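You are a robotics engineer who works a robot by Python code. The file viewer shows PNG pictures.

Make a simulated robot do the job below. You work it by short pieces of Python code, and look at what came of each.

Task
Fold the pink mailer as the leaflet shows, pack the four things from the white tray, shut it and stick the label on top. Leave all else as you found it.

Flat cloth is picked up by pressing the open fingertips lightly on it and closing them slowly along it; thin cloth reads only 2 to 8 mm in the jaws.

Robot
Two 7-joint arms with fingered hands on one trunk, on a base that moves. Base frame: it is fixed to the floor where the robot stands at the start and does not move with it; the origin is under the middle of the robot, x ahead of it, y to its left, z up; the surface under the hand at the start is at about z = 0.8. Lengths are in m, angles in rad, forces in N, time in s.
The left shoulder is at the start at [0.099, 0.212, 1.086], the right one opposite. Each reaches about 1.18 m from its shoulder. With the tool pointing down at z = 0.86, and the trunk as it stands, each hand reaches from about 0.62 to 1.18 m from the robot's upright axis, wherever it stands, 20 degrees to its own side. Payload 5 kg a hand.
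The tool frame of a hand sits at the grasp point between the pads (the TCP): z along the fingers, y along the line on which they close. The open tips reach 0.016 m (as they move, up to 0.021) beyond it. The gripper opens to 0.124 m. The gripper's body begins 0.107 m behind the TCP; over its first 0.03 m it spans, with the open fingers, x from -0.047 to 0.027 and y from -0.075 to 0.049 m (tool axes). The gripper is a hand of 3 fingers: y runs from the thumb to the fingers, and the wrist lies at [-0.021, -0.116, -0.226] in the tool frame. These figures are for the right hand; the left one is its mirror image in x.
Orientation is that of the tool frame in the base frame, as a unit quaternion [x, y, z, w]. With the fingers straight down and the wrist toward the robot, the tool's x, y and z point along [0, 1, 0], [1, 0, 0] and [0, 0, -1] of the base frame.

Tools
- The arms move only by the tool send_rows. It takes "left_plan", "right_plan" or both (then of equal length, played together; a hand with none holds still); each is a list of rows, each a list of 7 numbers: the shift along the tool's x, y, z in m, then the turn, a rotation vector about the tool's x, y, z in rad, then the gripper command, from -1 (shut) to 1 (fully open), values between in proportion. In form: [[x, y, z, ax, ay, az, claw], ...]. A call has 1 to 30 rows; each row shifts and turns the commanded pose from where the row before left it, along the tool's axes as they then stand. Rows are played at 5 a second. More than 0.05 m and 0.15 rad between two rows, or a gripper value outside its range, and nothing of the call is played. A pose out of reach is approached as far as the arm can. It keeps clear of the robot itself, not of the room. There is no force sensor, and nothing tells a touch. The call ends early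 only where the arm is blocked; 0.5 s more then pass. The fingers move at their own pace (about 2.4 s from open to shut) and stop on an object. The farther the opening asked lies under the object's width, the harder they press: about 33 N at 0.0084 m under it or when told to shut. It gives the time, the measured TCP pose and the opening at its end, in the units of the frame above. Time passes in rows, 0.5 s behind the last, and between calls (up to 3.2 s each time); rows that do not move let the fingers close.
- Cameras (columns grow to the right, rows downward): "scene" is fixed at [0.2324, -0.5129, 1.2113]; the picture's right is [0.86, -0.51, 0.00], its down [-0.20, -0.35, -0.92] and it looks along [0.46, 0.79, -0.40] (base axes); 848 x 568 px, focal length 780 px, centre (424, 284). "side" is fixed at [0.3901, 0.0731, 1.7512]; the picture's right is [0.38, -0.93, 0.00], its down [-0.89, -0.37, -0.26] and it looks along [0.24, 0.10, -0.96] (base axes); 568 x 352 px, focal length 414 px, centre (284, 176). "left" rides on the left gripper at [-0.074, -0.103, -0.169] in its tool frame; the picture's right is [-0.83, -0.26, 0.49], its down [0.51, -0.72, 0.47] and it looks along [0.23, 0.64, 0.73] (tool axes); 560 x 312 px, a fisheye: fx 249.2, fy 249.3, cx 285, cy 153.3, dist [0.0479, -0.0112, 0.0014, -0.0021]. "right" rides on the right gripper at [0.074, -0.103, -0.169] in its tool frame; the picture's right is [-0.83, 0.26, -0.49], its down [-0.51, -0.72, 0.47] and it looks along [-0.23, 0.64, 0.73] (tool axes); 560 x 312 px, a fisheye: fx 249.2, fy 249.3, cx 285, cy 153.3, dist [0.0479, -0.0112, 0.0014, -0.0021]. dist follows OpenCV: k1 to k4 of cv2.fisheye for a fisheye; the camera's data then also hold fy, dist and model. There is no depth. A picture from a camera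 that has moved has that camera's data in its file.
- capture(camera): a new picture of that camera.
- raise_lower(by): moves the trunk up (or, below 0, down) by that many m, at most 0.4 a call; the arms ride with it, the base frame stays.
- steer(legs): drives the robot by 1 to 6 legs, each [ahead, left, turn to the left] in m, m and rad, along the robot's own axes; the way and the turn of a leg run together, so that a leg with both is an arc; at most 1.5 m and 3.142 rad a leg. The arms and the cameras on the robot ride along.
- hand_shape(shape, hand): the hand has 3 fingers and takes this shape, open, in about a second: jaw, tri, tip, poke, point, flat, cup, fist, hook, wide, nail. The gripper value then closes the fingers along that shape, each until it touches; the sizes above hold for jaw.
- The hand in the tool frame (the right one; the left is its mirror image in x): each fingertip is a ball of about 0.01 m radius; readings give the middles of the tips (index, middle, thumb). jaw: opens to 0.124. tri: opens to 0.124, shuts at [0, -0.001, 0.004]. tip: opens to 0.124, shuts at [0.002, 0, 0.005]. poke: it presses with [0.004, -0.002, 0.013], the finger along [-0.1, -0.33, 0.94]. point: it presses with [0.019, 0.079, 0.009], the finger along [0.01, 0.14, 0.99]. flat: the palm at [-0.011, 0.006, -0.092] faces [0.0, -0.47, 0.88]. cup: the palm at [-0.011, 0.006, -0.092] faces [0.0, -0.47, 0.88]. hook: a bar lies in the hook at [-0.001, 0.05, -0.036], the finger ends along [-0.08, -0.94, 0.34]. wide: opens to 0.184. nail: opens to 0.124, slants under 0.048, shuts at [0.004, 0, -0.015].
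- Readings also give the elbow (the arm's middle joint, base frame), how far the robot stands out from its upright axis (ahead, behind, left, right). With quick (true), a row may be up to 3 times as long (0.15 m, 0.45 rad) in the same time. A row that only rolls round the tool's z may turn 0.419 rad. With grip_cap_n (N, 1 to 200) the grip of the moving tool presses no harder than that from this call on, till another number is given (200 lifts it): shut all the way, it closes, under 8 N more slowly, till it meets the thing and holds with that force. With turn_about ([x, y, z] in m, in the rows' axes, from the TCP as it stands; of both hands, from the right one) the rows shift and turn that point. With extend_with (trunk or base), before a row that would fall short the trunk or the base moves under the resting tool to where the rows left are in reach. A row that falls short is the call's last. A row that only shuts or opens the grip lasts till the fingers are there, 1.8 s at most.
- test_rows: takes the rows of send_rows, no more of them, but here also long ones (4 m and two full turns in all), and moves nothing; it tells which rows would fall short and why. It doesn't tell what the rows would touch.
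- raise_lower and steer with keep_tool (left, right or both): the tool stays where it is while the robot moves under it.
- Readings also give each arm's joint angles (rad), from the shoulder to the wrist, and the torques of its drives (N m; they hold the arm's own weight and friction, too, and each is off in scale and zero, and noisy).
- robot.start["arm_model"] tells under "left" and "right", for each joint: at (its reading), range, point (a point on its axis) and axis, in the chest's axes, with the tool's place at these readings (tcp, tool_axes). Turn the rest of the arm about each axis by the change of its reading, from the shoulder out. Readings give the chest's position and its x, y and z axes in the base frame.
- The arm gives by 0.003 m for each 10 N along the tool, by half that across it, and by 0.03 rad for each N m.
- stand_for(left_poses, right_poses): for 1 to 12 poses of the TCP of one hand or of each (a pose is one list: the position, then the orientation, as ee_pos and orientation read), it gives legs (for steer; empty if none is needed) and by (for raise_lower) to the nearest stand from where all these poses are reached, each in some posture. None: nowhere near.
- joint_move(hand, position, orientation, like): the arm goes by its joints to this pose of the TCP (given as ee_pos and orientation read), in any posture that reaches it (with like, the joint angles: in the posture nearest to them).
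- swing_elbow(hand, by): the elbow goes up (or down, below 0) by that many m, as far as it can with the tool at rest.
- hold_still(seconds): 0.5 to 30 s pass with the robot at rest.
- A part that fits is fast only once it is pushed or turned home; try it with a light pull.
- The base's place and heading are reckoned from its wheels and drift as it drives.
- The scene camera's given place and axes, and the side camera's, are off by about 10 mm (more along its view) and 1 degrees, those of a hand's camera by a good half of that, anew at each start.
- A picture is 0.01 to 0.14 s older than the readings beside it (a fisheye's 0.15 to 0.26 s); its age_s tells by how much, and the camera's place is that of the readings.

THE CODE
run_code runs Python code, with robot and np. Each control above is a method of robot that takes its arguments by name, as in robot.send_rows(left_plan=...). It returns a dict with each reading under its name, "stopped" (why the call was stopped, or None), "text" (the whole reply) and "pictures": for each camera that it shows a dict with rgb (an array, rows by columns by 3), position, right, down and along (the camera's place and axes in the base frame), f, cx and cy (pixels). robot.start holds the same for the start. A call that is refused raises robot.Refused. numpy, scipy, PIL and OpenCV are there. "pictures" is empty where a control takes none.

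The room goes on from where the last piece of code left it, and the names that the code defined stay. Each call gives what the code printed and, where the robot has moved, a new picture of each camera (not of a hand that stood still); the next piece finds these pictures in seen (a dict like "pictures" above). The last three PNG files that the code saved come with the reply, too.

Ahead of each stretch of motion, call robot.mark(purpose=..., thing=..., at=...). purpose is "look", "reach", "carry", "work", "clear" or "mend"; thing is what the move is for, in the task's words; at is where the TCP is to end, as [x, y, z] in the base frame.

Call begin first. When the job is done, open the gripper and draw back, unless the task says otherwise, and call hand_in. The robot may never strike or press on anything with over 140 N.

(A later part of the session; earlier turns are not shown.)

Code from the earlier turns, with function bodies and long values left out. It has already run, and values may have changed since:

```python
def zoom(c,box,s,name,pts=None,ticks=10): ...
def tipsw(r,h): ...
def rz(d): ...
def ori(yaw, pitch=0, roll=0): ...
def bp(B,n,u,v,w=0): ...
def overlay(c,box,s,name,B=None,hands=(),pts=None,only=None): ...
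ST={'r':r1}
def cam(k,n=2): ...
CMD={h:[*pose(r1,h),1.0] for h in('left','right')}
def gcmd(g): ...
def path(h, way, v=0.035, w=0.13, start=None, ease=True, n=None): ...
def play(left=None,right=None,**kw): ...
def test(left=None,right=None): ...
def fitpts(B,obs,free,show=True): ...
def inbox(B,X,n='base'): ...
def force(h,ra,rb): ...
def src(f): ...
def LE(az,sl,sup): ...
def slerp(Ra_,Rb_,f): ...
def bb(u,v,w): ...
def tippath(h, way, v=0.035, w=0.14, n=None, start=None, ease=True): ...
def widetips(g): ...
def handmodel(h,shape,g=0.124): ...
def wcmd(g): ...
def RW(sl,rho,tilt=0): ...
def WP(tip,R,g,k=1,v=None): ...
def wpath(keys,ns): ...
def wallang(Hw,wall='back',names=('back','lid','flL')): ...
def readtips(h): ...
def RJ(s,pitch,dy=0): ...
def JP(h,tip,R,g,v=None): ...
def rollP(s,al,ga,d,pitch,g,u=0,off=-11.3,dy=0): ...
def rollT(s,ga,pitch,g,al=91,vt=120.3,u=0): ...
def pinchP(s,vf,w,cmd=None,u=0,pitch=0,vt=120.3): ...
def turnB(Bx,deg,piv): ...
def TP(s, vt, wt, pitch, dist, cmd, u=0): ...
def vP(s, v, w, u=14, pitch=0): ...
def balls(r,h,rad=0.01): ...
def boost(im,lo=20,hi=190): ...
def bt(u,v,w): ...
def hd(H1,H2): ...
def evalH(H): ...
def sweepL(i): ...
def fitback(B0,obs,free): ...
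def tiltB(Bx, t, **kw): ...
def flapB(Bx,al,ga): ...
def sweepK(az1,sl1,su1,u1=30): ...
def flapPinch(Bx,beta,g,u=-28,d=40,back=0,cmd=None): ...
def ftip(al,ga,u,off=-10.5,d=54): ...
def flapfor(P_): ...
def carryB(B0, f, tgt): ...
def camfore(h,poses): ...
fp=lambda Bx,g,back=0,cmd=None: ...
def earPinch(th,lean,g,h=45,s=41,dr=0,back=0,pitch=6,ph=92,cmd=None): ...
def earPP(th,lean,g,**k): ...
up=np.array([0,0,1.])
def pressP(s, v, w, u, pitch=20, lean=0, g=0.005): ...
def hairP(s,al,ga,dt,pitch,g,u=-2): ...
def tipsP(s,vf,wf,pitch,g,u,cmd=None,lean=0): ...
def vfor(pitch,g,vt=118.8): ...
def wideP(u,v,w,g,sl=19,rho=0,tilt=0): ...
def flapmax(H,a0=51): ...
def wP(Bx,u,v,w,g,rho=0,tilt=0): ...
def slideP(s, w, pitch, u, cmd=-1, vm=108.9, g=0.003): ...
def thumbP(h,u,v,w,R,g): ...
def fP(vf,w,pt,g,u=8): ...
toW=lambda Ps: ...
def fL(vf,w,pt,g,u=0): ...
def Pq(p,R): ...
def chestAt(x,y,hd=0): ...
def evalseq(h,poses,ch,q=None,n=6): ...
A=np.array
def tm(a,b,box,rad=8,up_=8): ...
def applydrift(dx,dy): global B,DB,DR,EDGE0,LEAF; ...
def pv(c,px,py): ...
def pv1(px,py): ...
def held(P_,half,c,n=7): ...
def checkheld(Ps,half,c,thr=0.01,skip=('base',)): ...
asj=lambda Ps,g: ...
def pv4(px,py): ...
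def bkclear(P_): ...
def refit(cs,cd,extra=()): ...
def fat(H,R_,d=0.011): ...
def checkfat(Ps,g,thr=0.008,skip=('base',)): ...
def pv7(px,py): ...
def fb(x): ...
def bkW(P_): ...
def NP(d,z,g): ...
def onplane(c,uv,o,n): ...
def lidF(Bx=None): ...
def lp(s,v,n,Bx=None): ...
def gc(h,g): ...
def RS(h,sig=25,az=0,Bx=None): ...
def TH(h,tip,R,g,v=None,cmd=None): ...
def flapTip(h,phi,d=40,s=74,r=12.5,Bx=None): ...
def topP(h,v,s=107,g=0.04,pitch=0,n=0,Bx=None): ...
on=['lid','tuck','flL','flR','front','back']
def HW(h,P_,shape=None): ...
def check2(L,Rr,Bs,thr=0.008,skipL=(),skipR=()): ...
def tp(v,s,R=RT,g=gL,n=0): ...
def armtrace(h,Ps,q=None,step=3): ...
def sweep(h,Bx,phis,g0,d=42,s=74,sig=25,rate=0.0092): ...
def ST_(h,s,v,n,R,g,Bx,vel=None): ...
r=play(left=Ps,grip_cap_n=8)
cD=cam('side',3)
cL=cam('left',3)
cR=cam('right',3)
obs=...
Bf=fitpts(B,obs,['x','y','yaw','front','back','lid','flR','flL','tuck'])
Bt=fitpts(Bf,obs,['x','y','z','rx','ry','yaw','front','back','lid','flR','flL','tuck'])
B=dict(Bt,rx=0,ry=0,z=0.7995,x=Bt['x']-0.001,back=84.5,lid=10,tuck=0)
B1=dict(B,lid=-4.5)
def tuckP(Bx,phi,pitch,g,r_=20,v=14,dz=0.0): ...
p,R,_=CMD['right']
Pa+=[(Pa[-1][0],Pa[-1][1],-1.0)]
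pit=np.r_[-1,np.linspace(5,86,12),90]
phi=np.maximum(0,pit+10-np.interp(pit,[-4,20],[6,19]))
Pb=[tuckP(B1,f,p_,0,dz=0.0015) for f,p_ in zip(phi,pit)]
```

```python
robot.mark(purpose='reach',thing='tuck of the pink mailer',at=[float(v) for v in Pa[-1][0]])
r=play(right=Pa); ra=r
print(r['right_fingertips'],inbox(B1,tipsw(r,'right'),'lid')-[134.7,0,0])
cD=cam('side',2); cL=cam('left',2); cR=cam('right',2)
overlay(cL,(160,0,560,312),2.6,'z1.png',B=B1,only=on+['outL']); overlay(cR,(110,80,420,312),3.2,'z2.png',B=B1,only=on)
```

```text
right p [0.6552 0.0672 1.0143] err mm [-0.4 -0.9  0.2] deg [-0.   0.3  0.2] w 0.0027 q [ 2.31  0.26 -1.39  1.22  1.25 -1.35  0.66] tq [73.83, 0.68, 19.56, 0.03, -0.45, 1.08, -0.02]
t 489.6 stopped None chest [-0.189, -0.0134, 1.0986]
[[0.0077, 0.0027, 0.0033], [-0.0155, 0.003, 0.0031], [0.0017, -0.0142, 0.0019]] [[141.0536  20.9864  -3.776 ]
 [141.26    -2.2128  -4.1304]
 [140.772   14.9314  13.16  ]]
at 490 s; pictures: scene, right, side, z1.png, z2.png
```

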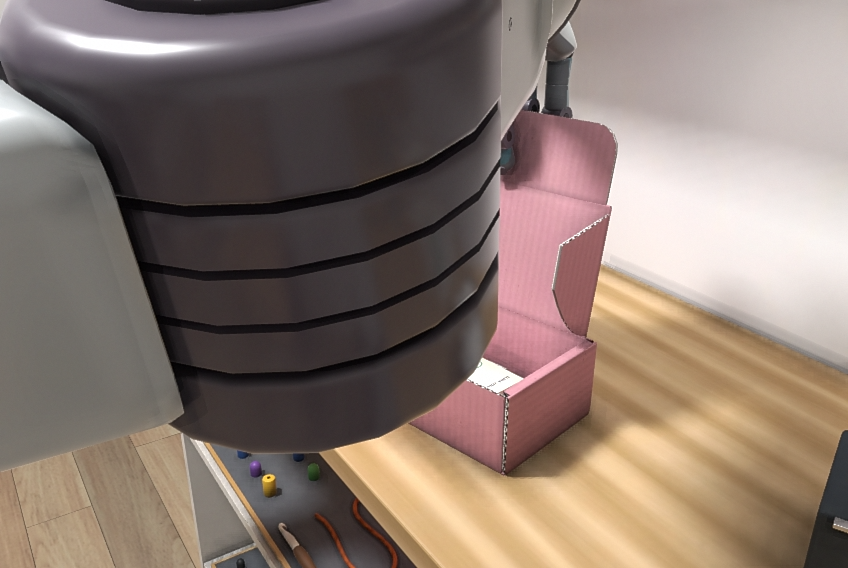

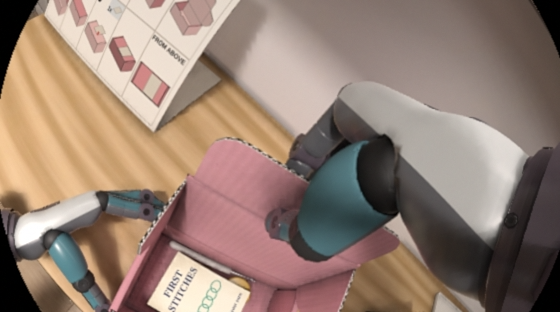

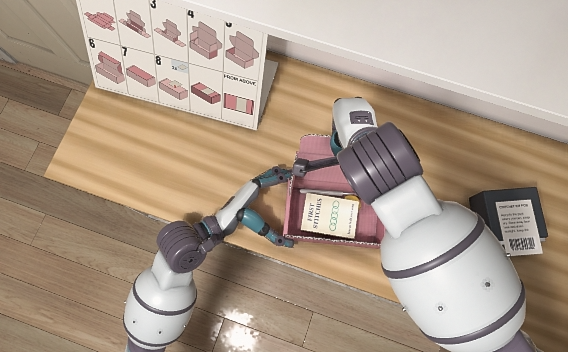

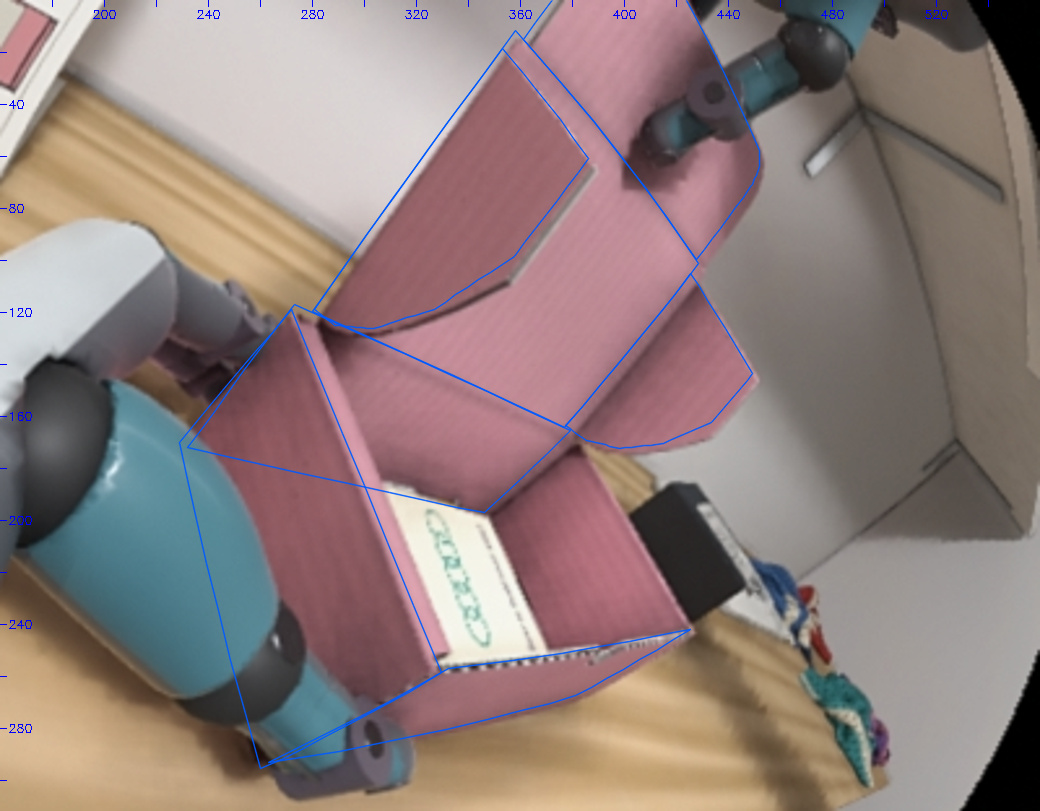

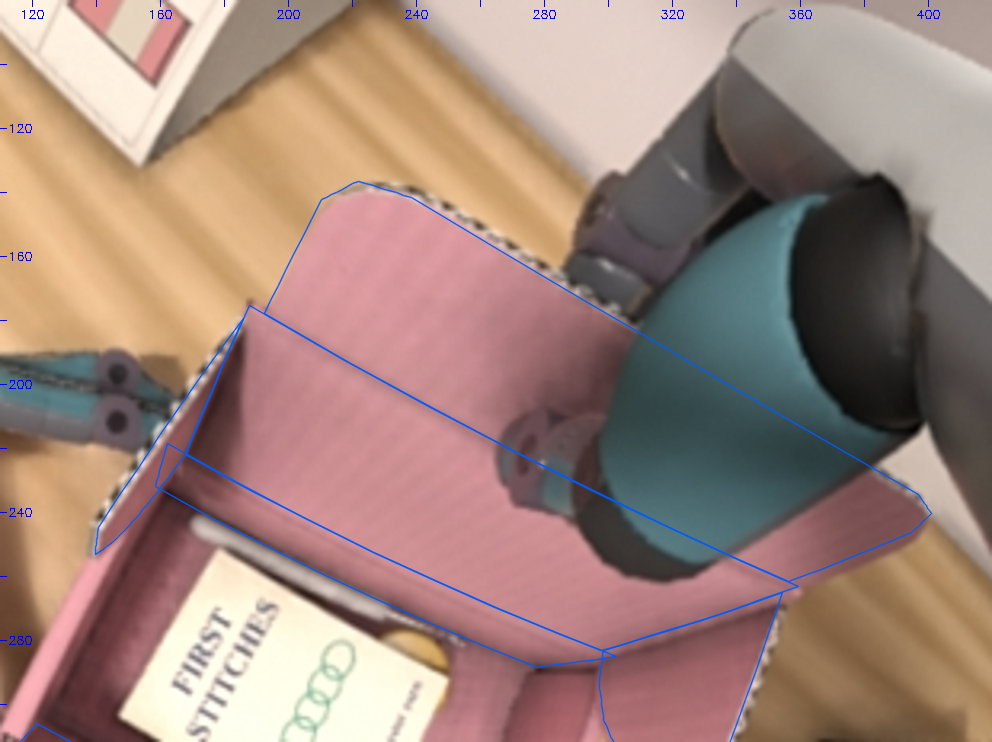

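```python
def tuckP(Bx,phi,pitch,g,r_=22,v=14,dz=0.0):
    R=ori(Bx['yaw'],pitch); X=bp(dict(Bx,tuck=phi),'tuck',253.5+r_,v,0)
    return (X-R@A([0,-0.0045,0.003])-up*dz,R,gcmd(g))
B1=dict(B,lid=-3.5)
phi=np.maximum(0,pit+9-np.interp(pit,[-4,20],[5,19]))
Pb=[tuckP(B1,f,p_,0,dz=0.001) for f,p_ in zip(phi,pit)]
print(np.round((Pb[0][0]-CMD['right'][0])*1000,1))
robot.mark(purpose='work',thing='tuck of the pink mailer',at=[float(v) for v in Pb[-1][0]])
r=play(right=Pb[:7])
print(pit[6],phi[6],force('right',ra,r),r['right_fingertips'],r['left_fingertips'])
cD=cam('side',2); cL=cam('left',2); cR=cam('right',2); cS=cam('scene',2)
Bx=dict(B1,tuck=phi[6])
overlay(cL,(160,0,560,312),2.6,'z1.png',B=Bx,only=on+['outL']); overlay(cS,(350,100,700,500),2.5,'z2.png',B=Bx,only=on+['outR'])
```

```text
[-0.3 -0.1 -0.5]
right p [0.6392 0.0632 1.0163] err mm [-2.  -0.4  1.9] deg [-0.   0.4  0.1] w 0.0022 q [ 2.11  0.52 -1.42  1.8   0.27 -1.02  1.29] tq [60.63, -0.38, 20.67, 1.48, -1.03, 0.69, 0.28]
t 491.3 stopped None chest [-0.1902, -0.0144, 1.1002]
41.81818181818181 31.818181818181813 [-4.1 -1.4  2.3] [[0.0078, 0.0034, 0.0039], [-0.0148, 0.004, 0.0047], [-0.0001, -0.014, 0.0016]] [[-0.0095, 0.0753, 0.0016], [0.0153, 0.0719, 0.0038], [-0.0014, -0.0766, -0.0007]]
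at 491 s; pictures: scene, right, side, z1.png, z2.png
```

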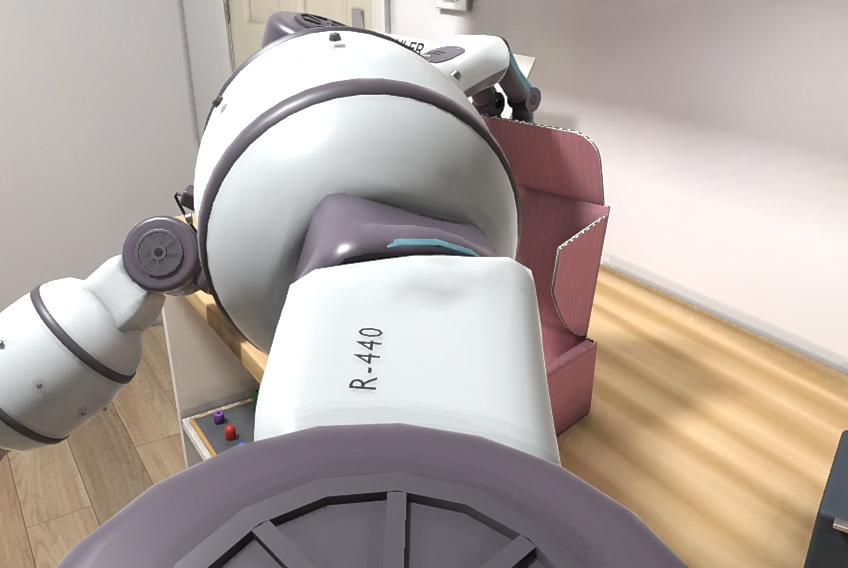

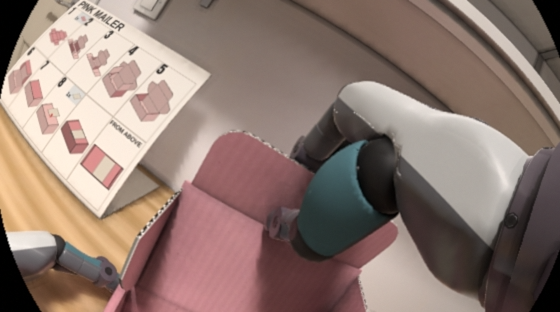

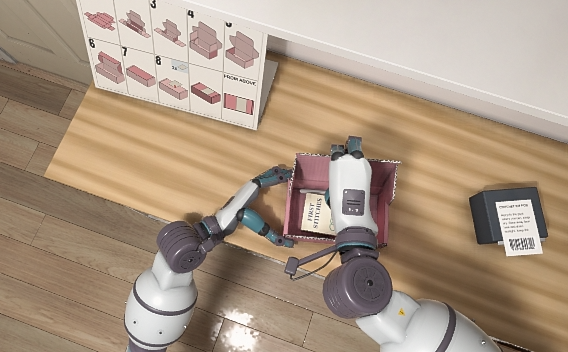

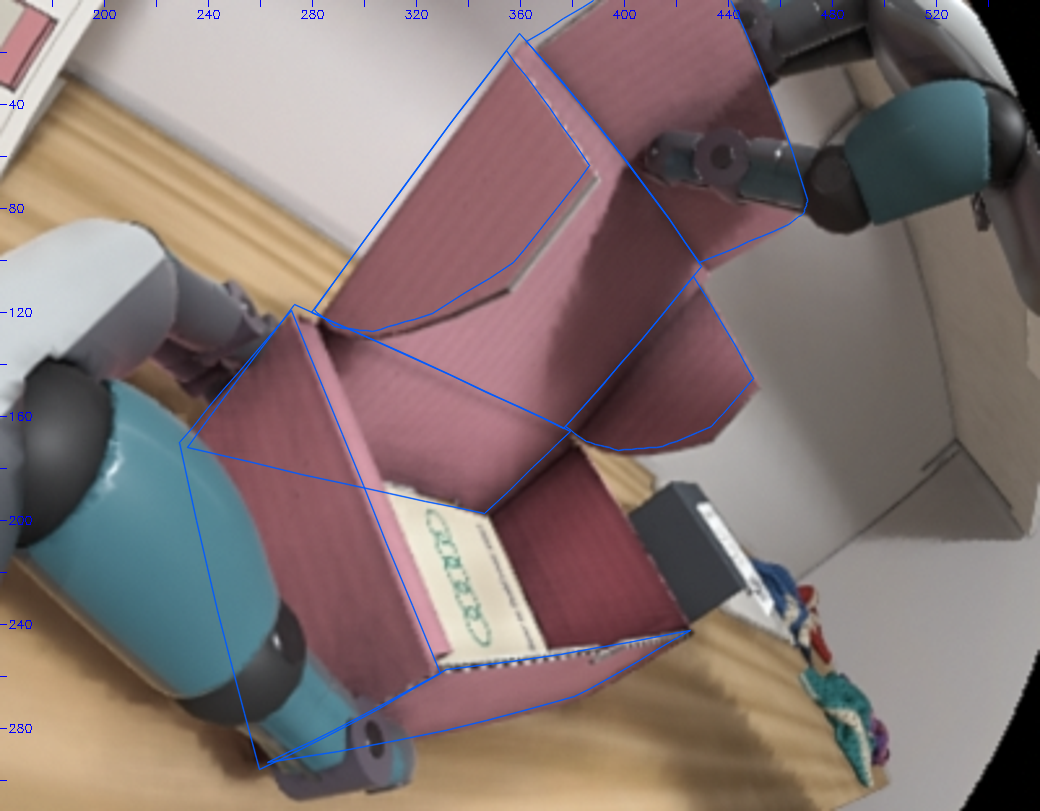

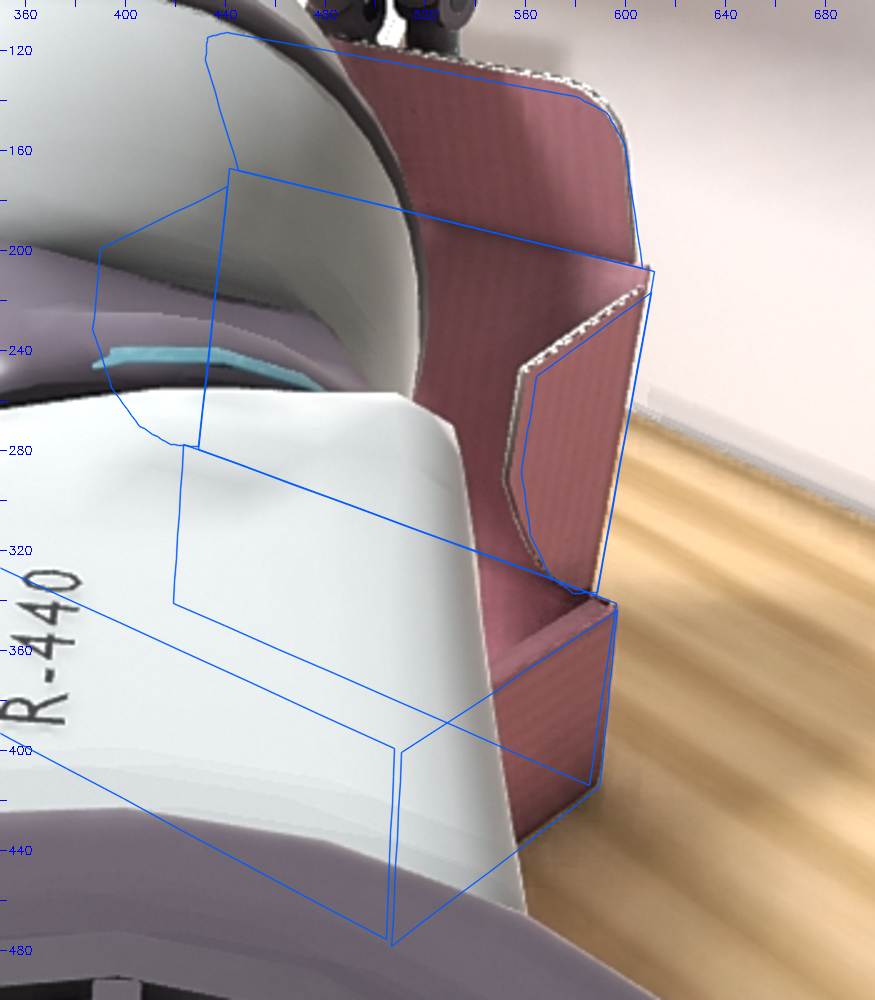

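```python
r=play(right=Pb[7:])
print(force('right',ra,r),r['right_fingertips'],r['left_fingertips'],r['right_elbow'])
cD=cam('side',2); cL=cam('left',2); cR=cam('right',2); cS=cam('scene',2)
Bx=dict(B1,tuck=phi[-1])
overlay(cL,(160,0,560,312),2.6,'z1.png',B=Bx,only=on+['outL']); overlay(cS,(350,100,700,500),2.5,'z2.png',B=Bx,only=on+['outR'])
```

```text
right p [0.623  0.0593 1.0023] err mm [-2.4  0.6  1.7] deg [-0.   0.4  0.2] w 0.0018 q [ 1.7   0.49 -1.34  1.73 -1.19 -0.99  2.  ] tq [53.64, 1.14, 16.52, 5.86, -0.3, 0.01, 0.06]
t 493.1 stopped None chest [-0.1887, -0.0137, 1.099]
[27.9 15.9 13.8] [[0.0093, 0.0039, 0.0033], [-0.0134, 0.0056, 0.0035], [0.0006, -0.013, 0.0025]] [[-0.0095, 0.0753, 0.0016], [0.0153, 0.0719, 0.0038], [0.0004, -0.0758, 0.0]] [0.214, -0.4254, 0.8831]
at 493 s; pictures: scene, right, side, z1.png, z2.png
```

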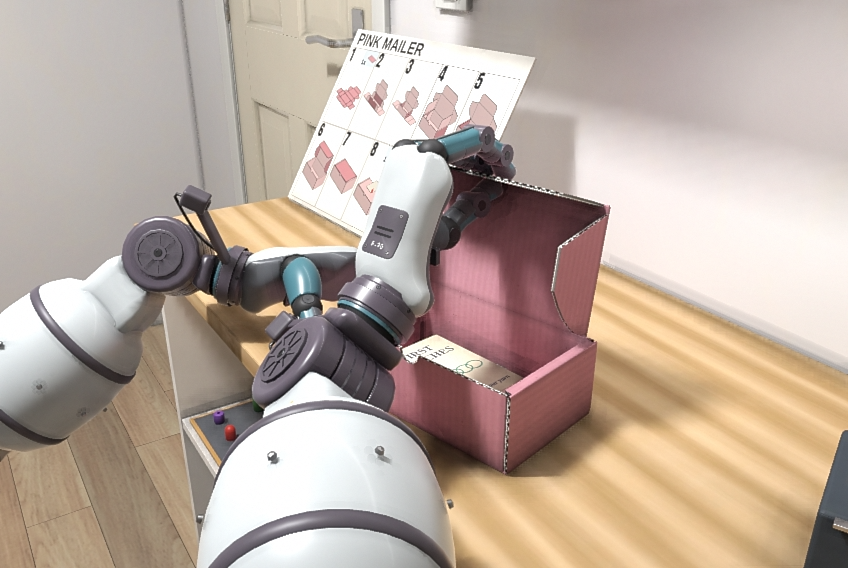

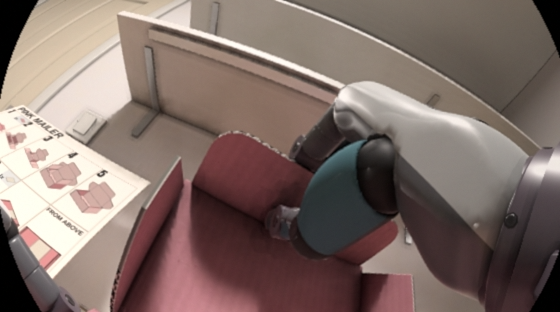

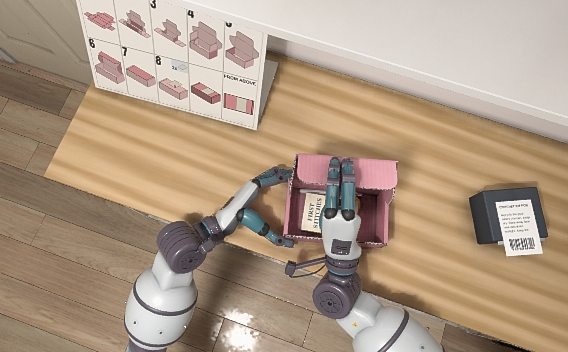

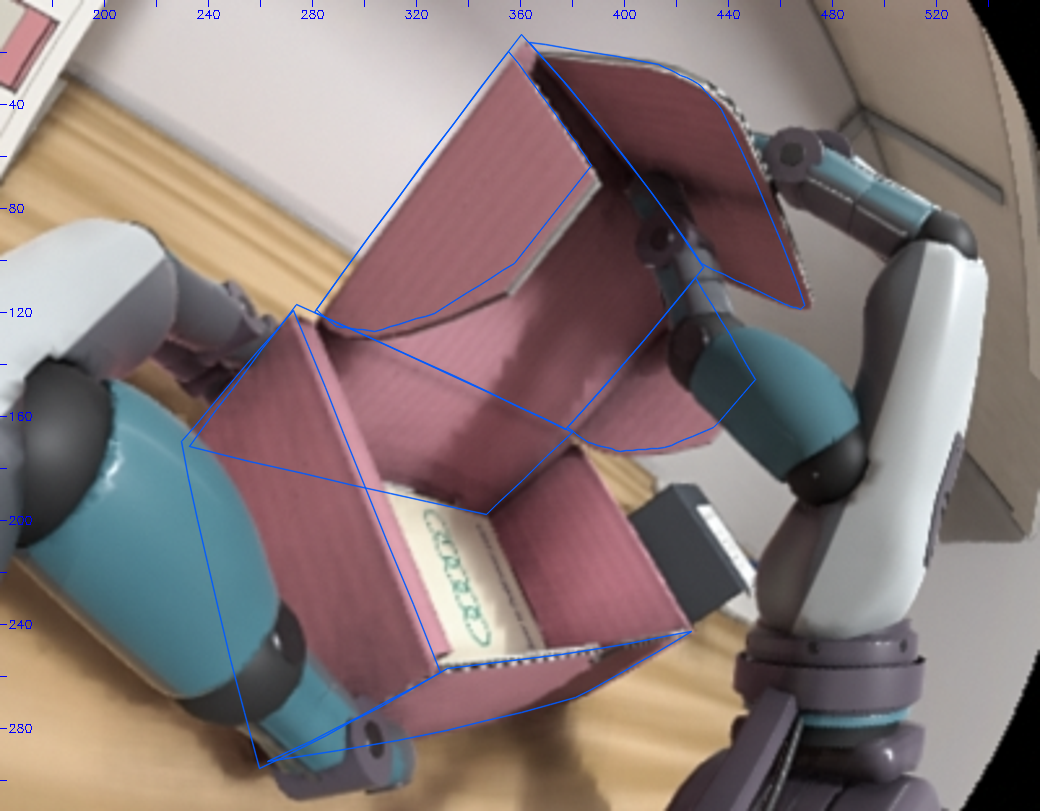

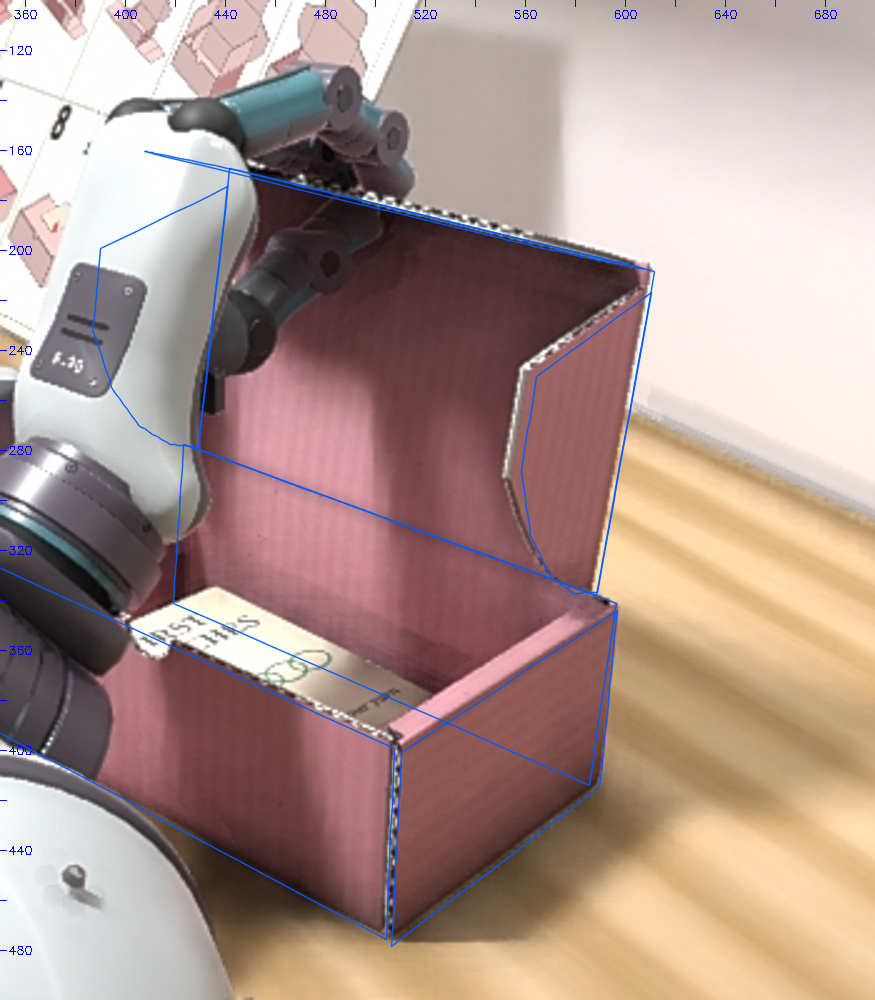

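```python
ks=[(-2.5,74,83,0.004,22),(-1,68,76,0.012,22),(1,61,69,0.02,23),(3.5,54,62,0.029,25),(6,48,55,0.038,30),(8,44,48,0.046,40),(8,43,42,0.05,52)]
Ps=[tuckP(dict(B,lid=l),f,p_,g,r_=rr) for l,f,p_,g,rr in ks]
robot.mark(purpose='clear',thing='tuck of the pink mailer',at=[float(v) for v in Ps[-1][0]])
r=play(right=Ps)
cD=cam('side',2); cL=cam('left',3); cR=cam('right',3); cS=cam('scene',2)
Bx=dict(B,lid=8,tuck=43)
overlay(cL,(240,0,520,300),3.4,'z1.png',B=Bx,only=on+['outL']); overlay(cS,(400,80,700,480),2.5,'z2.png',B=Bx,only=on+['outR']); overlay(cR,(90,100,420,312),3.2,'z3.png',B=Bx,only=on)
```

```text
right p [0.592  0.047  1.0329] err mm [ 0.8 -1.2 -0. ] deg [ 0.4  0.2 -0.1] w 0.0442 q [ 2.08  0.58 -1.35  1.95  0.27 -1.11  1.27] tq [60.75, 0.26, 20.52, 0.88, -1.05, 0.58, 0.12]
t 495.0 stopped None chest [-0.1891, -0.013, 1.0993]
at 495 s; pictures: scene, right, side, z1.png, z2.png, z3.png
```

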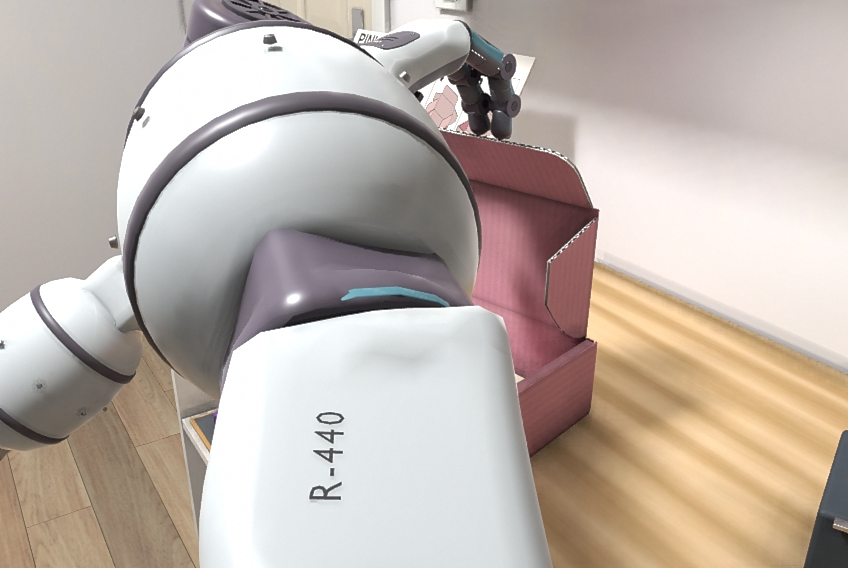

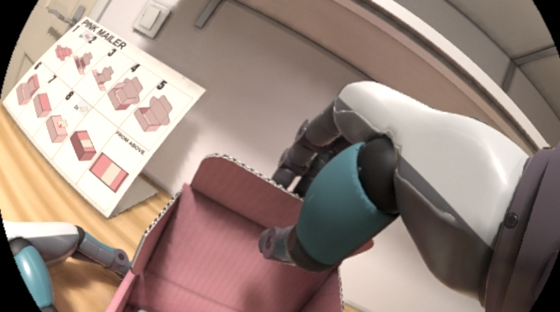

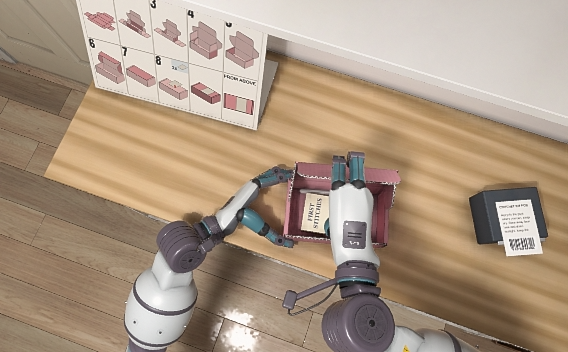

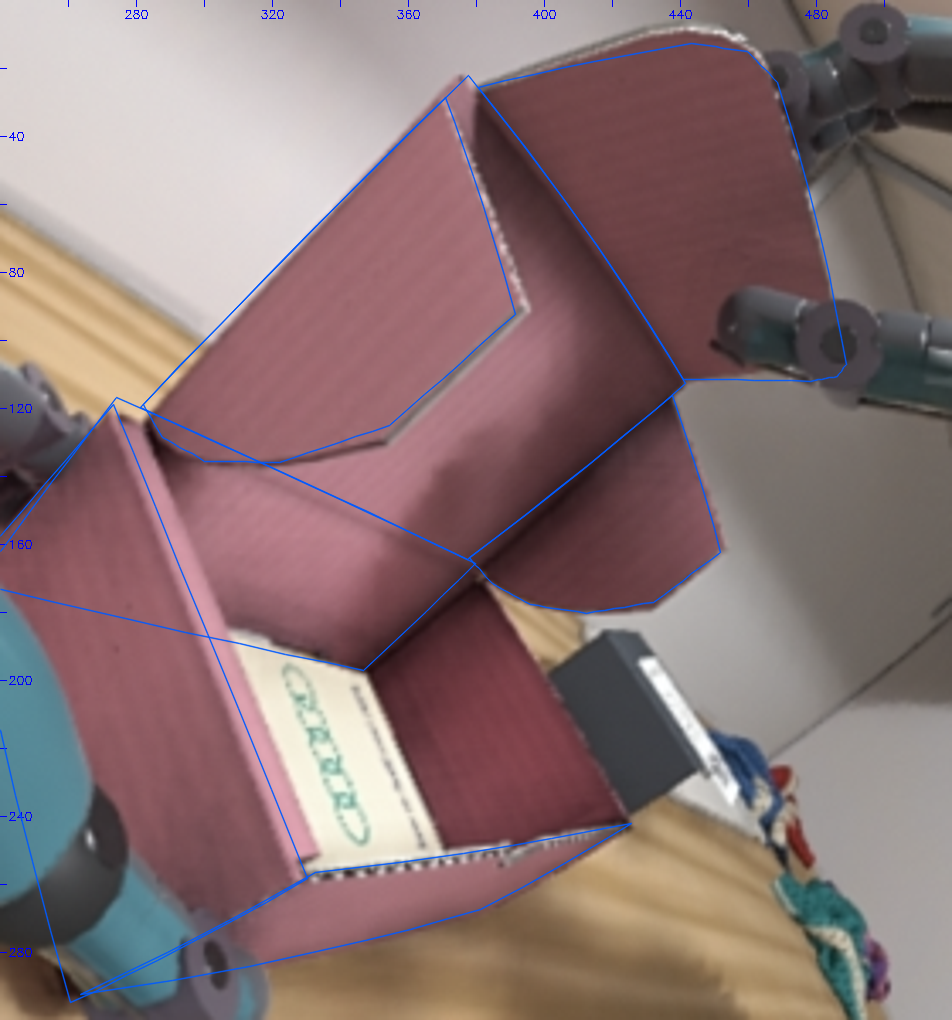

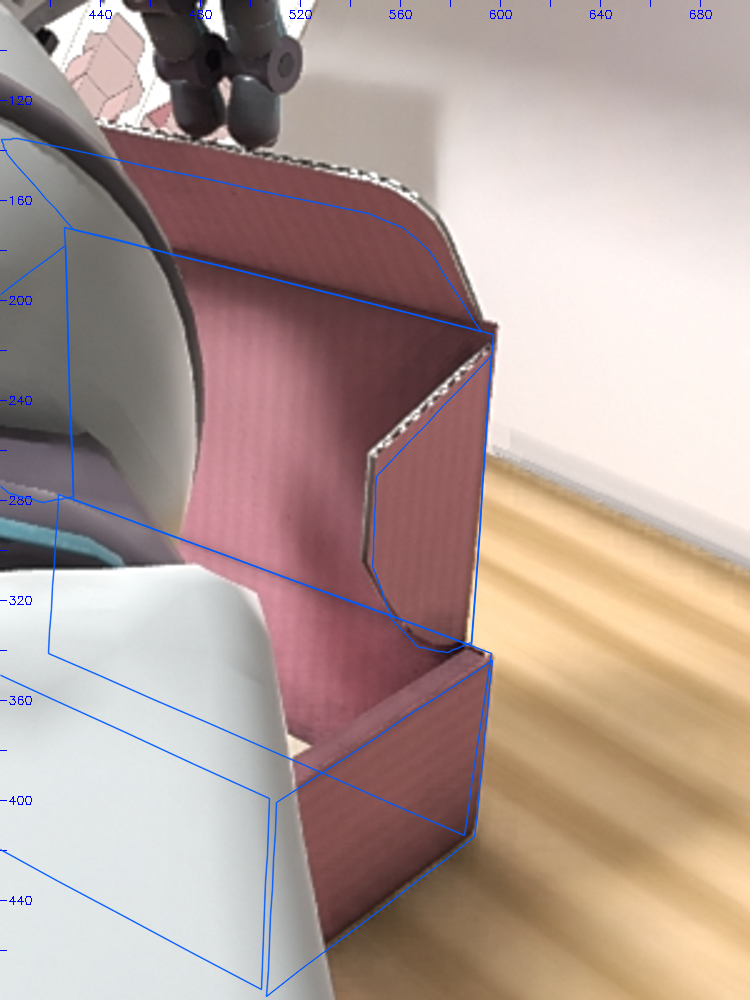

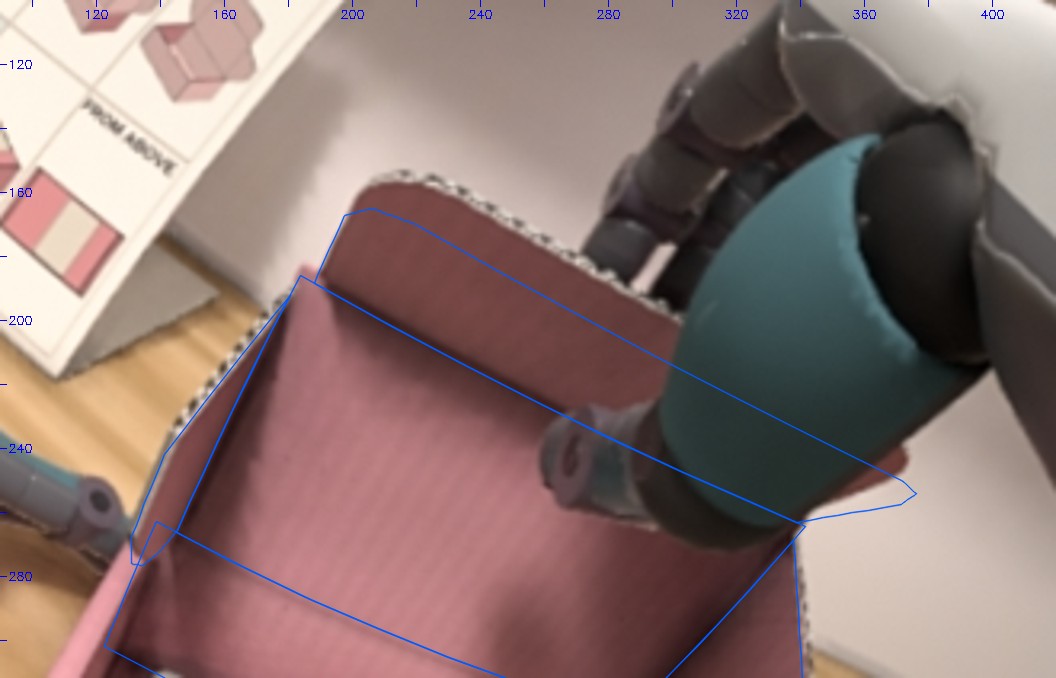

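```python
obs=[(cL,'front',(-134.5,105),(329.5,257.5)),(cL,'front',(-134.5,-105),(425.5,242.5)),(cL,'outL',(63,182),(272.5,121)),(cL,'lid',(253.5,96.7),(375.5,22.5)),(cL,'flL',(224,160.5),(395,91)),(cL,'flR',(224,-160.5),(452.5,161.5)),(cL,'lid',(134.7,-96.7),(379,166)),(cL,'lid',(253.5,-96.7),(441.5,112)),
(cR,'lid',(253.5,96.7),(185,183)),(cR,'flL',(224,160.5),(144,234)),(cR,'tuck',(316,87),(209,156)),(cR,'tuck',(316,-87),(373.5,243)),
(cS,'lid',(253.5,-96.7),(598.5,209.5)),(cS,'flR',(224,-160.5),(548.5,262)),(cS,'flR',(192,-160.5),(546,304)),(cS,'back',(134.7,-105),(594,339)),(cS,'base',(61.3,-108.5),(590,412)),(cS,'tuck',(316,-87),(566,157))]
Bf=fitpts(dict(B,lid=7,tuck=40),obs,['x','y','z','yaw','front','back','lid','flR','flL','tuck'])
print(np.round(inbox(Bf,tipsw(r,'left')),1))
overlay(cL,(240,0,520,300),3.4,'z1.png',B=Bf,only=on+['outL']); overlay(cS,(400,80,700,480),2.5,'z2.png',B=Bf,only=on+['outR'])
```

```text
{'x': 0.5695, 'y': 0.028, 'z': 0.7997, 'yaw': 17.3, 'front': 89.0, 'back': 87.6, 'lid': 2.2, 'flR': 92.6, 'flL': 85.2, 'tuck': 37.5} res [2.8 0.8 2.9 3.  3.  2.4 1.  1.6 1.9 4.6 2.6 1.9 2.4 3.  2.6 2.3 2.9 3. ]
[[ 75.7  81.   42.7]
 [ 74.6  88.1  19.7]
 [-72.9  94.   35.8]]
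at 495 s; pictures: z1.png, z2.png
```

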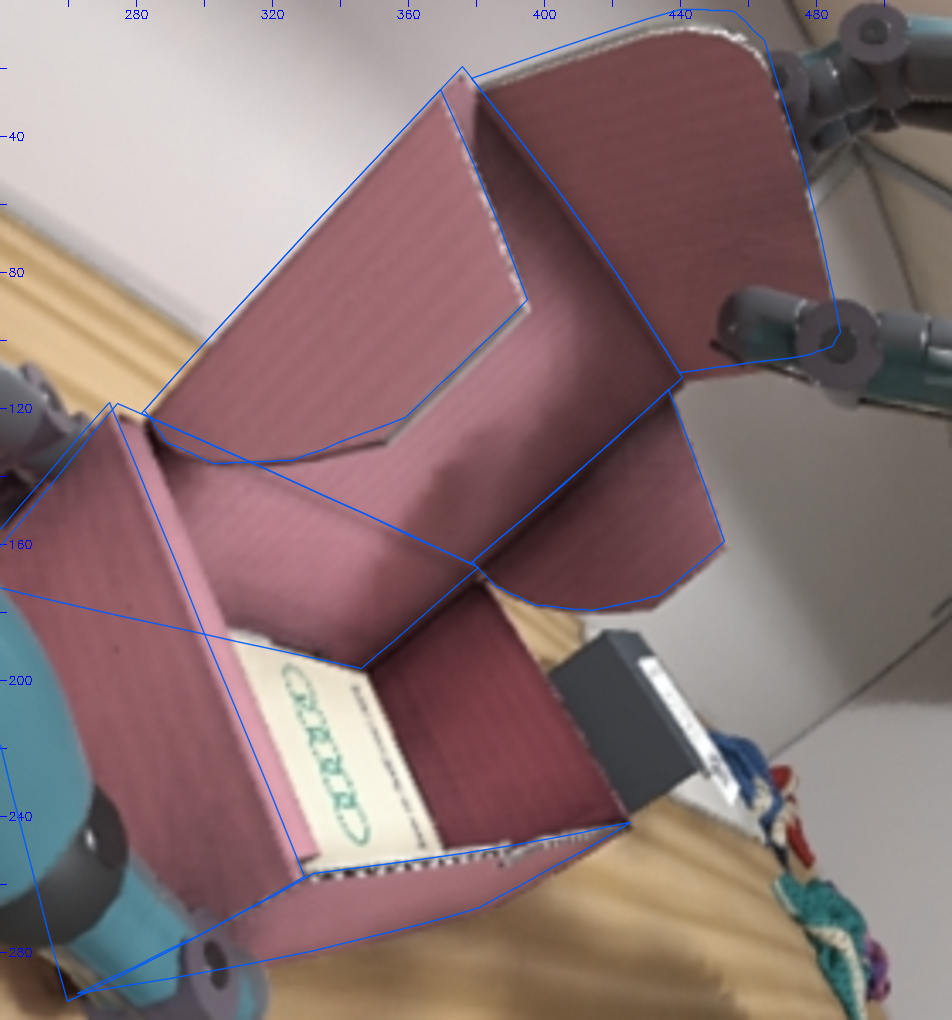

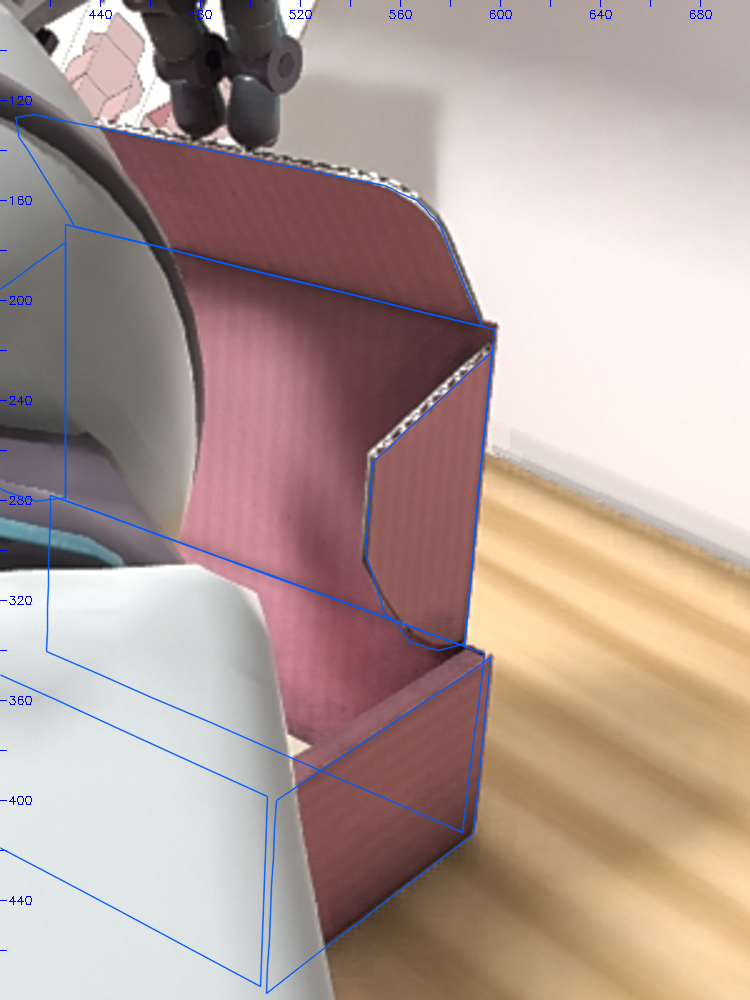

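```python
B=dict(Bf); uu=rz(B['yaw'])@A([1,0,0]); vv=rz(B['yaw'])@A([0,1,0])
def BE(el,phi,Bx=None):
    Bx=Bx or B; return dict(Bx,lid=180-Bx['back']-el,tuck=phi)
def thP(el,phi,r_,n,pitch,g=0.052,v=24,vel=None):
    return TH('right',bp(BE(el,phi),'tuck',253.5+r_,v,n),ori(B['yaw'],pitch),g,vel)
e0,f0=90.2,37.5
Pa=path('right',[thP(e0,f0,88,22,32,v=17),thP(e0,f0,94,-8,19,v=20),thP(e0,f0,82,-29,7),thP(e0,f0,64,-25,-2,vel=0.015),thP(e0,f0,57,-15,-5,vel=0.012)],v=0.02,w=0.12)
k1=[(86,40,56.5,-5),(80,42.5,55.5,-5),(74,44.5,54.5,-5),(68,46.5,53,-5),(63,48,52,-5)]
Pb=[thP(el,f,r_,-13.5,p_) for el,f,r_,p_ in k1]
print(len(Pa)); sk=('back','front','ebL','efL','outL','inL','base','topL')
check2(None,Pa,B,thr=0.008,skipL=sk); check2(None,Pb,[BE(k[0],k[1]) for k in k1],thr=0.008,skipL=sk); test(right=Pa+Pb); armtrace('right',Pa+Pb,step=5)
```

```text
10
left 10 {}
   q range [ 0.93  0.27  0.01  1.9   0.94 -1.03  0.85] [ 0.93  0.28  0.02  1.9   0.94 -1.02  0.86]
right 10 {'thumb/tuck': (3.4, 9)}
   q range [ 2.11  0.24 -1.35  1.23  0.36 -1.45  0.66] [ 2.31  0.57 -1.28  1.94  1.22 -1.13  1.23]
camfore 112 112
left 5 {}
   q range [ 0.93  0.27  0.01  1.9   0.94 -1.03  0.85] [ 0.93  0.27  0.02  1.9   0.94 -1.03  0.85]
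right 5 {'thumb/tuck': (2.0, 0)}
   q range [ 2.17  0.24 -1.19  1.3   1.1  -1.56  0.66] [ 2.21  0.36 -1.15  1.55  1.11 -1.54  0.79]
camfore 112 112
every row is in reach
right fingertips at the last pose, as now bent (base frame): [[0.591, 0.069, 0.999], [0.598, 0.046, 0.999], [0.528, 0.04, 1.006]]
0 elbow [ 0.245 -0.456  1.059] wrist [ 0.374 -0.04   1.144] dcam 0.151 [ 2.11  0.57 -1.35  1.94  0.36 -1.13  1.23]
5 elbow [ 0.282 -0.362  1.143] wrist [0.487 0.004 1.287] dcam 0.167 [ 2.3   0.35 -1.29  1.48  1.04 -1.33  0.82]
10 elbow [ 0.292 -0.322  1.142] wrist [0.538 0.021 1.278] dcam 0.205 [ 2.3   0.27 -1.3   1.3   1.22 -1.45  0.7 ]
14 elbow [ 0.28  -0.376  1.122] wrist [0.478 0.002 1.241] dcam 0.163 [ 2.26  0.39 -1.32  1.55  1.2  -1.47  0.83]
at 495 s; pictures: scene, side
```

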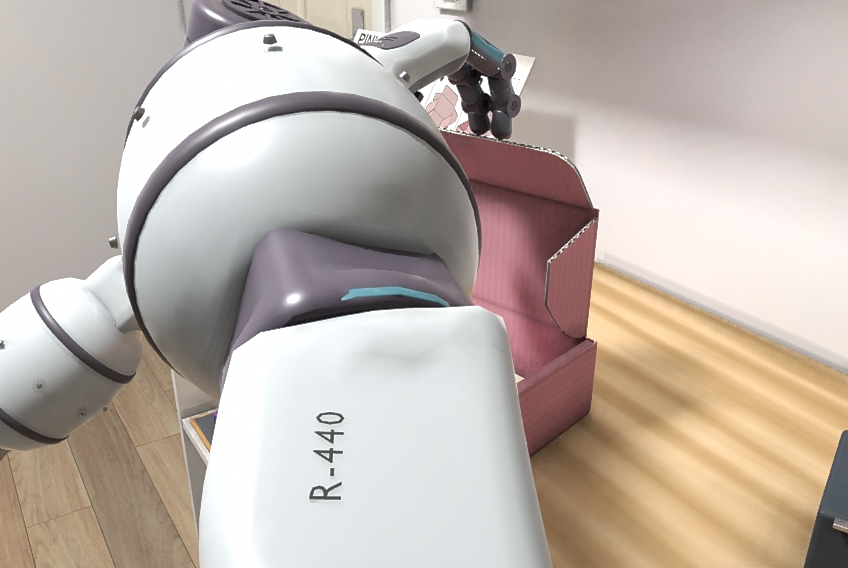

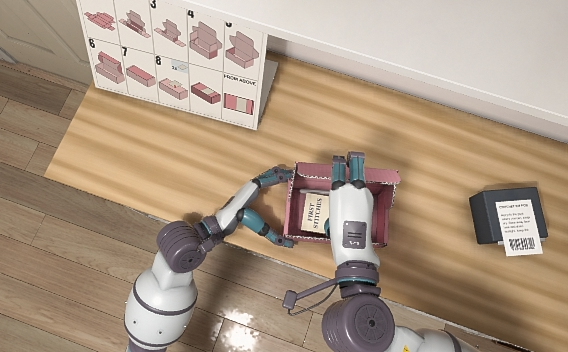

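```python
robot.mark(purpose='work',thing='lid of the pink mailer',at=[float(v) for v in Pb[-1][0]])
r=play(right=Pa+Pb)
print(r['right_fingertips'],r['left_fingertips'])
cD=cam('side',2); cL=cam('left',3); cR=cam('right',3); cS=cam('scene',2)
Bx=BE(63,48)
overlay(cL,(240,20,520,300),3.6,'z1.png',B=Bx,only=on+['outL']); overlay(cR,(90,100,420,312),3.2,'z3.png',B=Bx,only=on)
```

```text
right p [0.5608 0.0496 1.0053] err mm [-2.  -1.5 -1.3] deg [-0.1  0.1  0.3] w 0.0512 q [ 2.27  0.39 -1.35  1.55  1.22 -1.45  0.84] tq [64.74, -0.2, 19.46, 0.65, -0.33, 0.6, 0.03]
t 498.7 stopped None chest [-0.1893, -0.0132, 1.1006]
[[0.0089, 0.0349, 0.0051], [-0.0144, 0.0352, 0.005], [-0.0003, -0.0373, 0.003]] [[-0.0091, 0.0699, 0.0033], [0.0153, 0.0719, 0.0038], [-0.0005, -0.0759, 0.0003]]
at 499 s; pictures: scene, right, side, z1.png, z3.png
```

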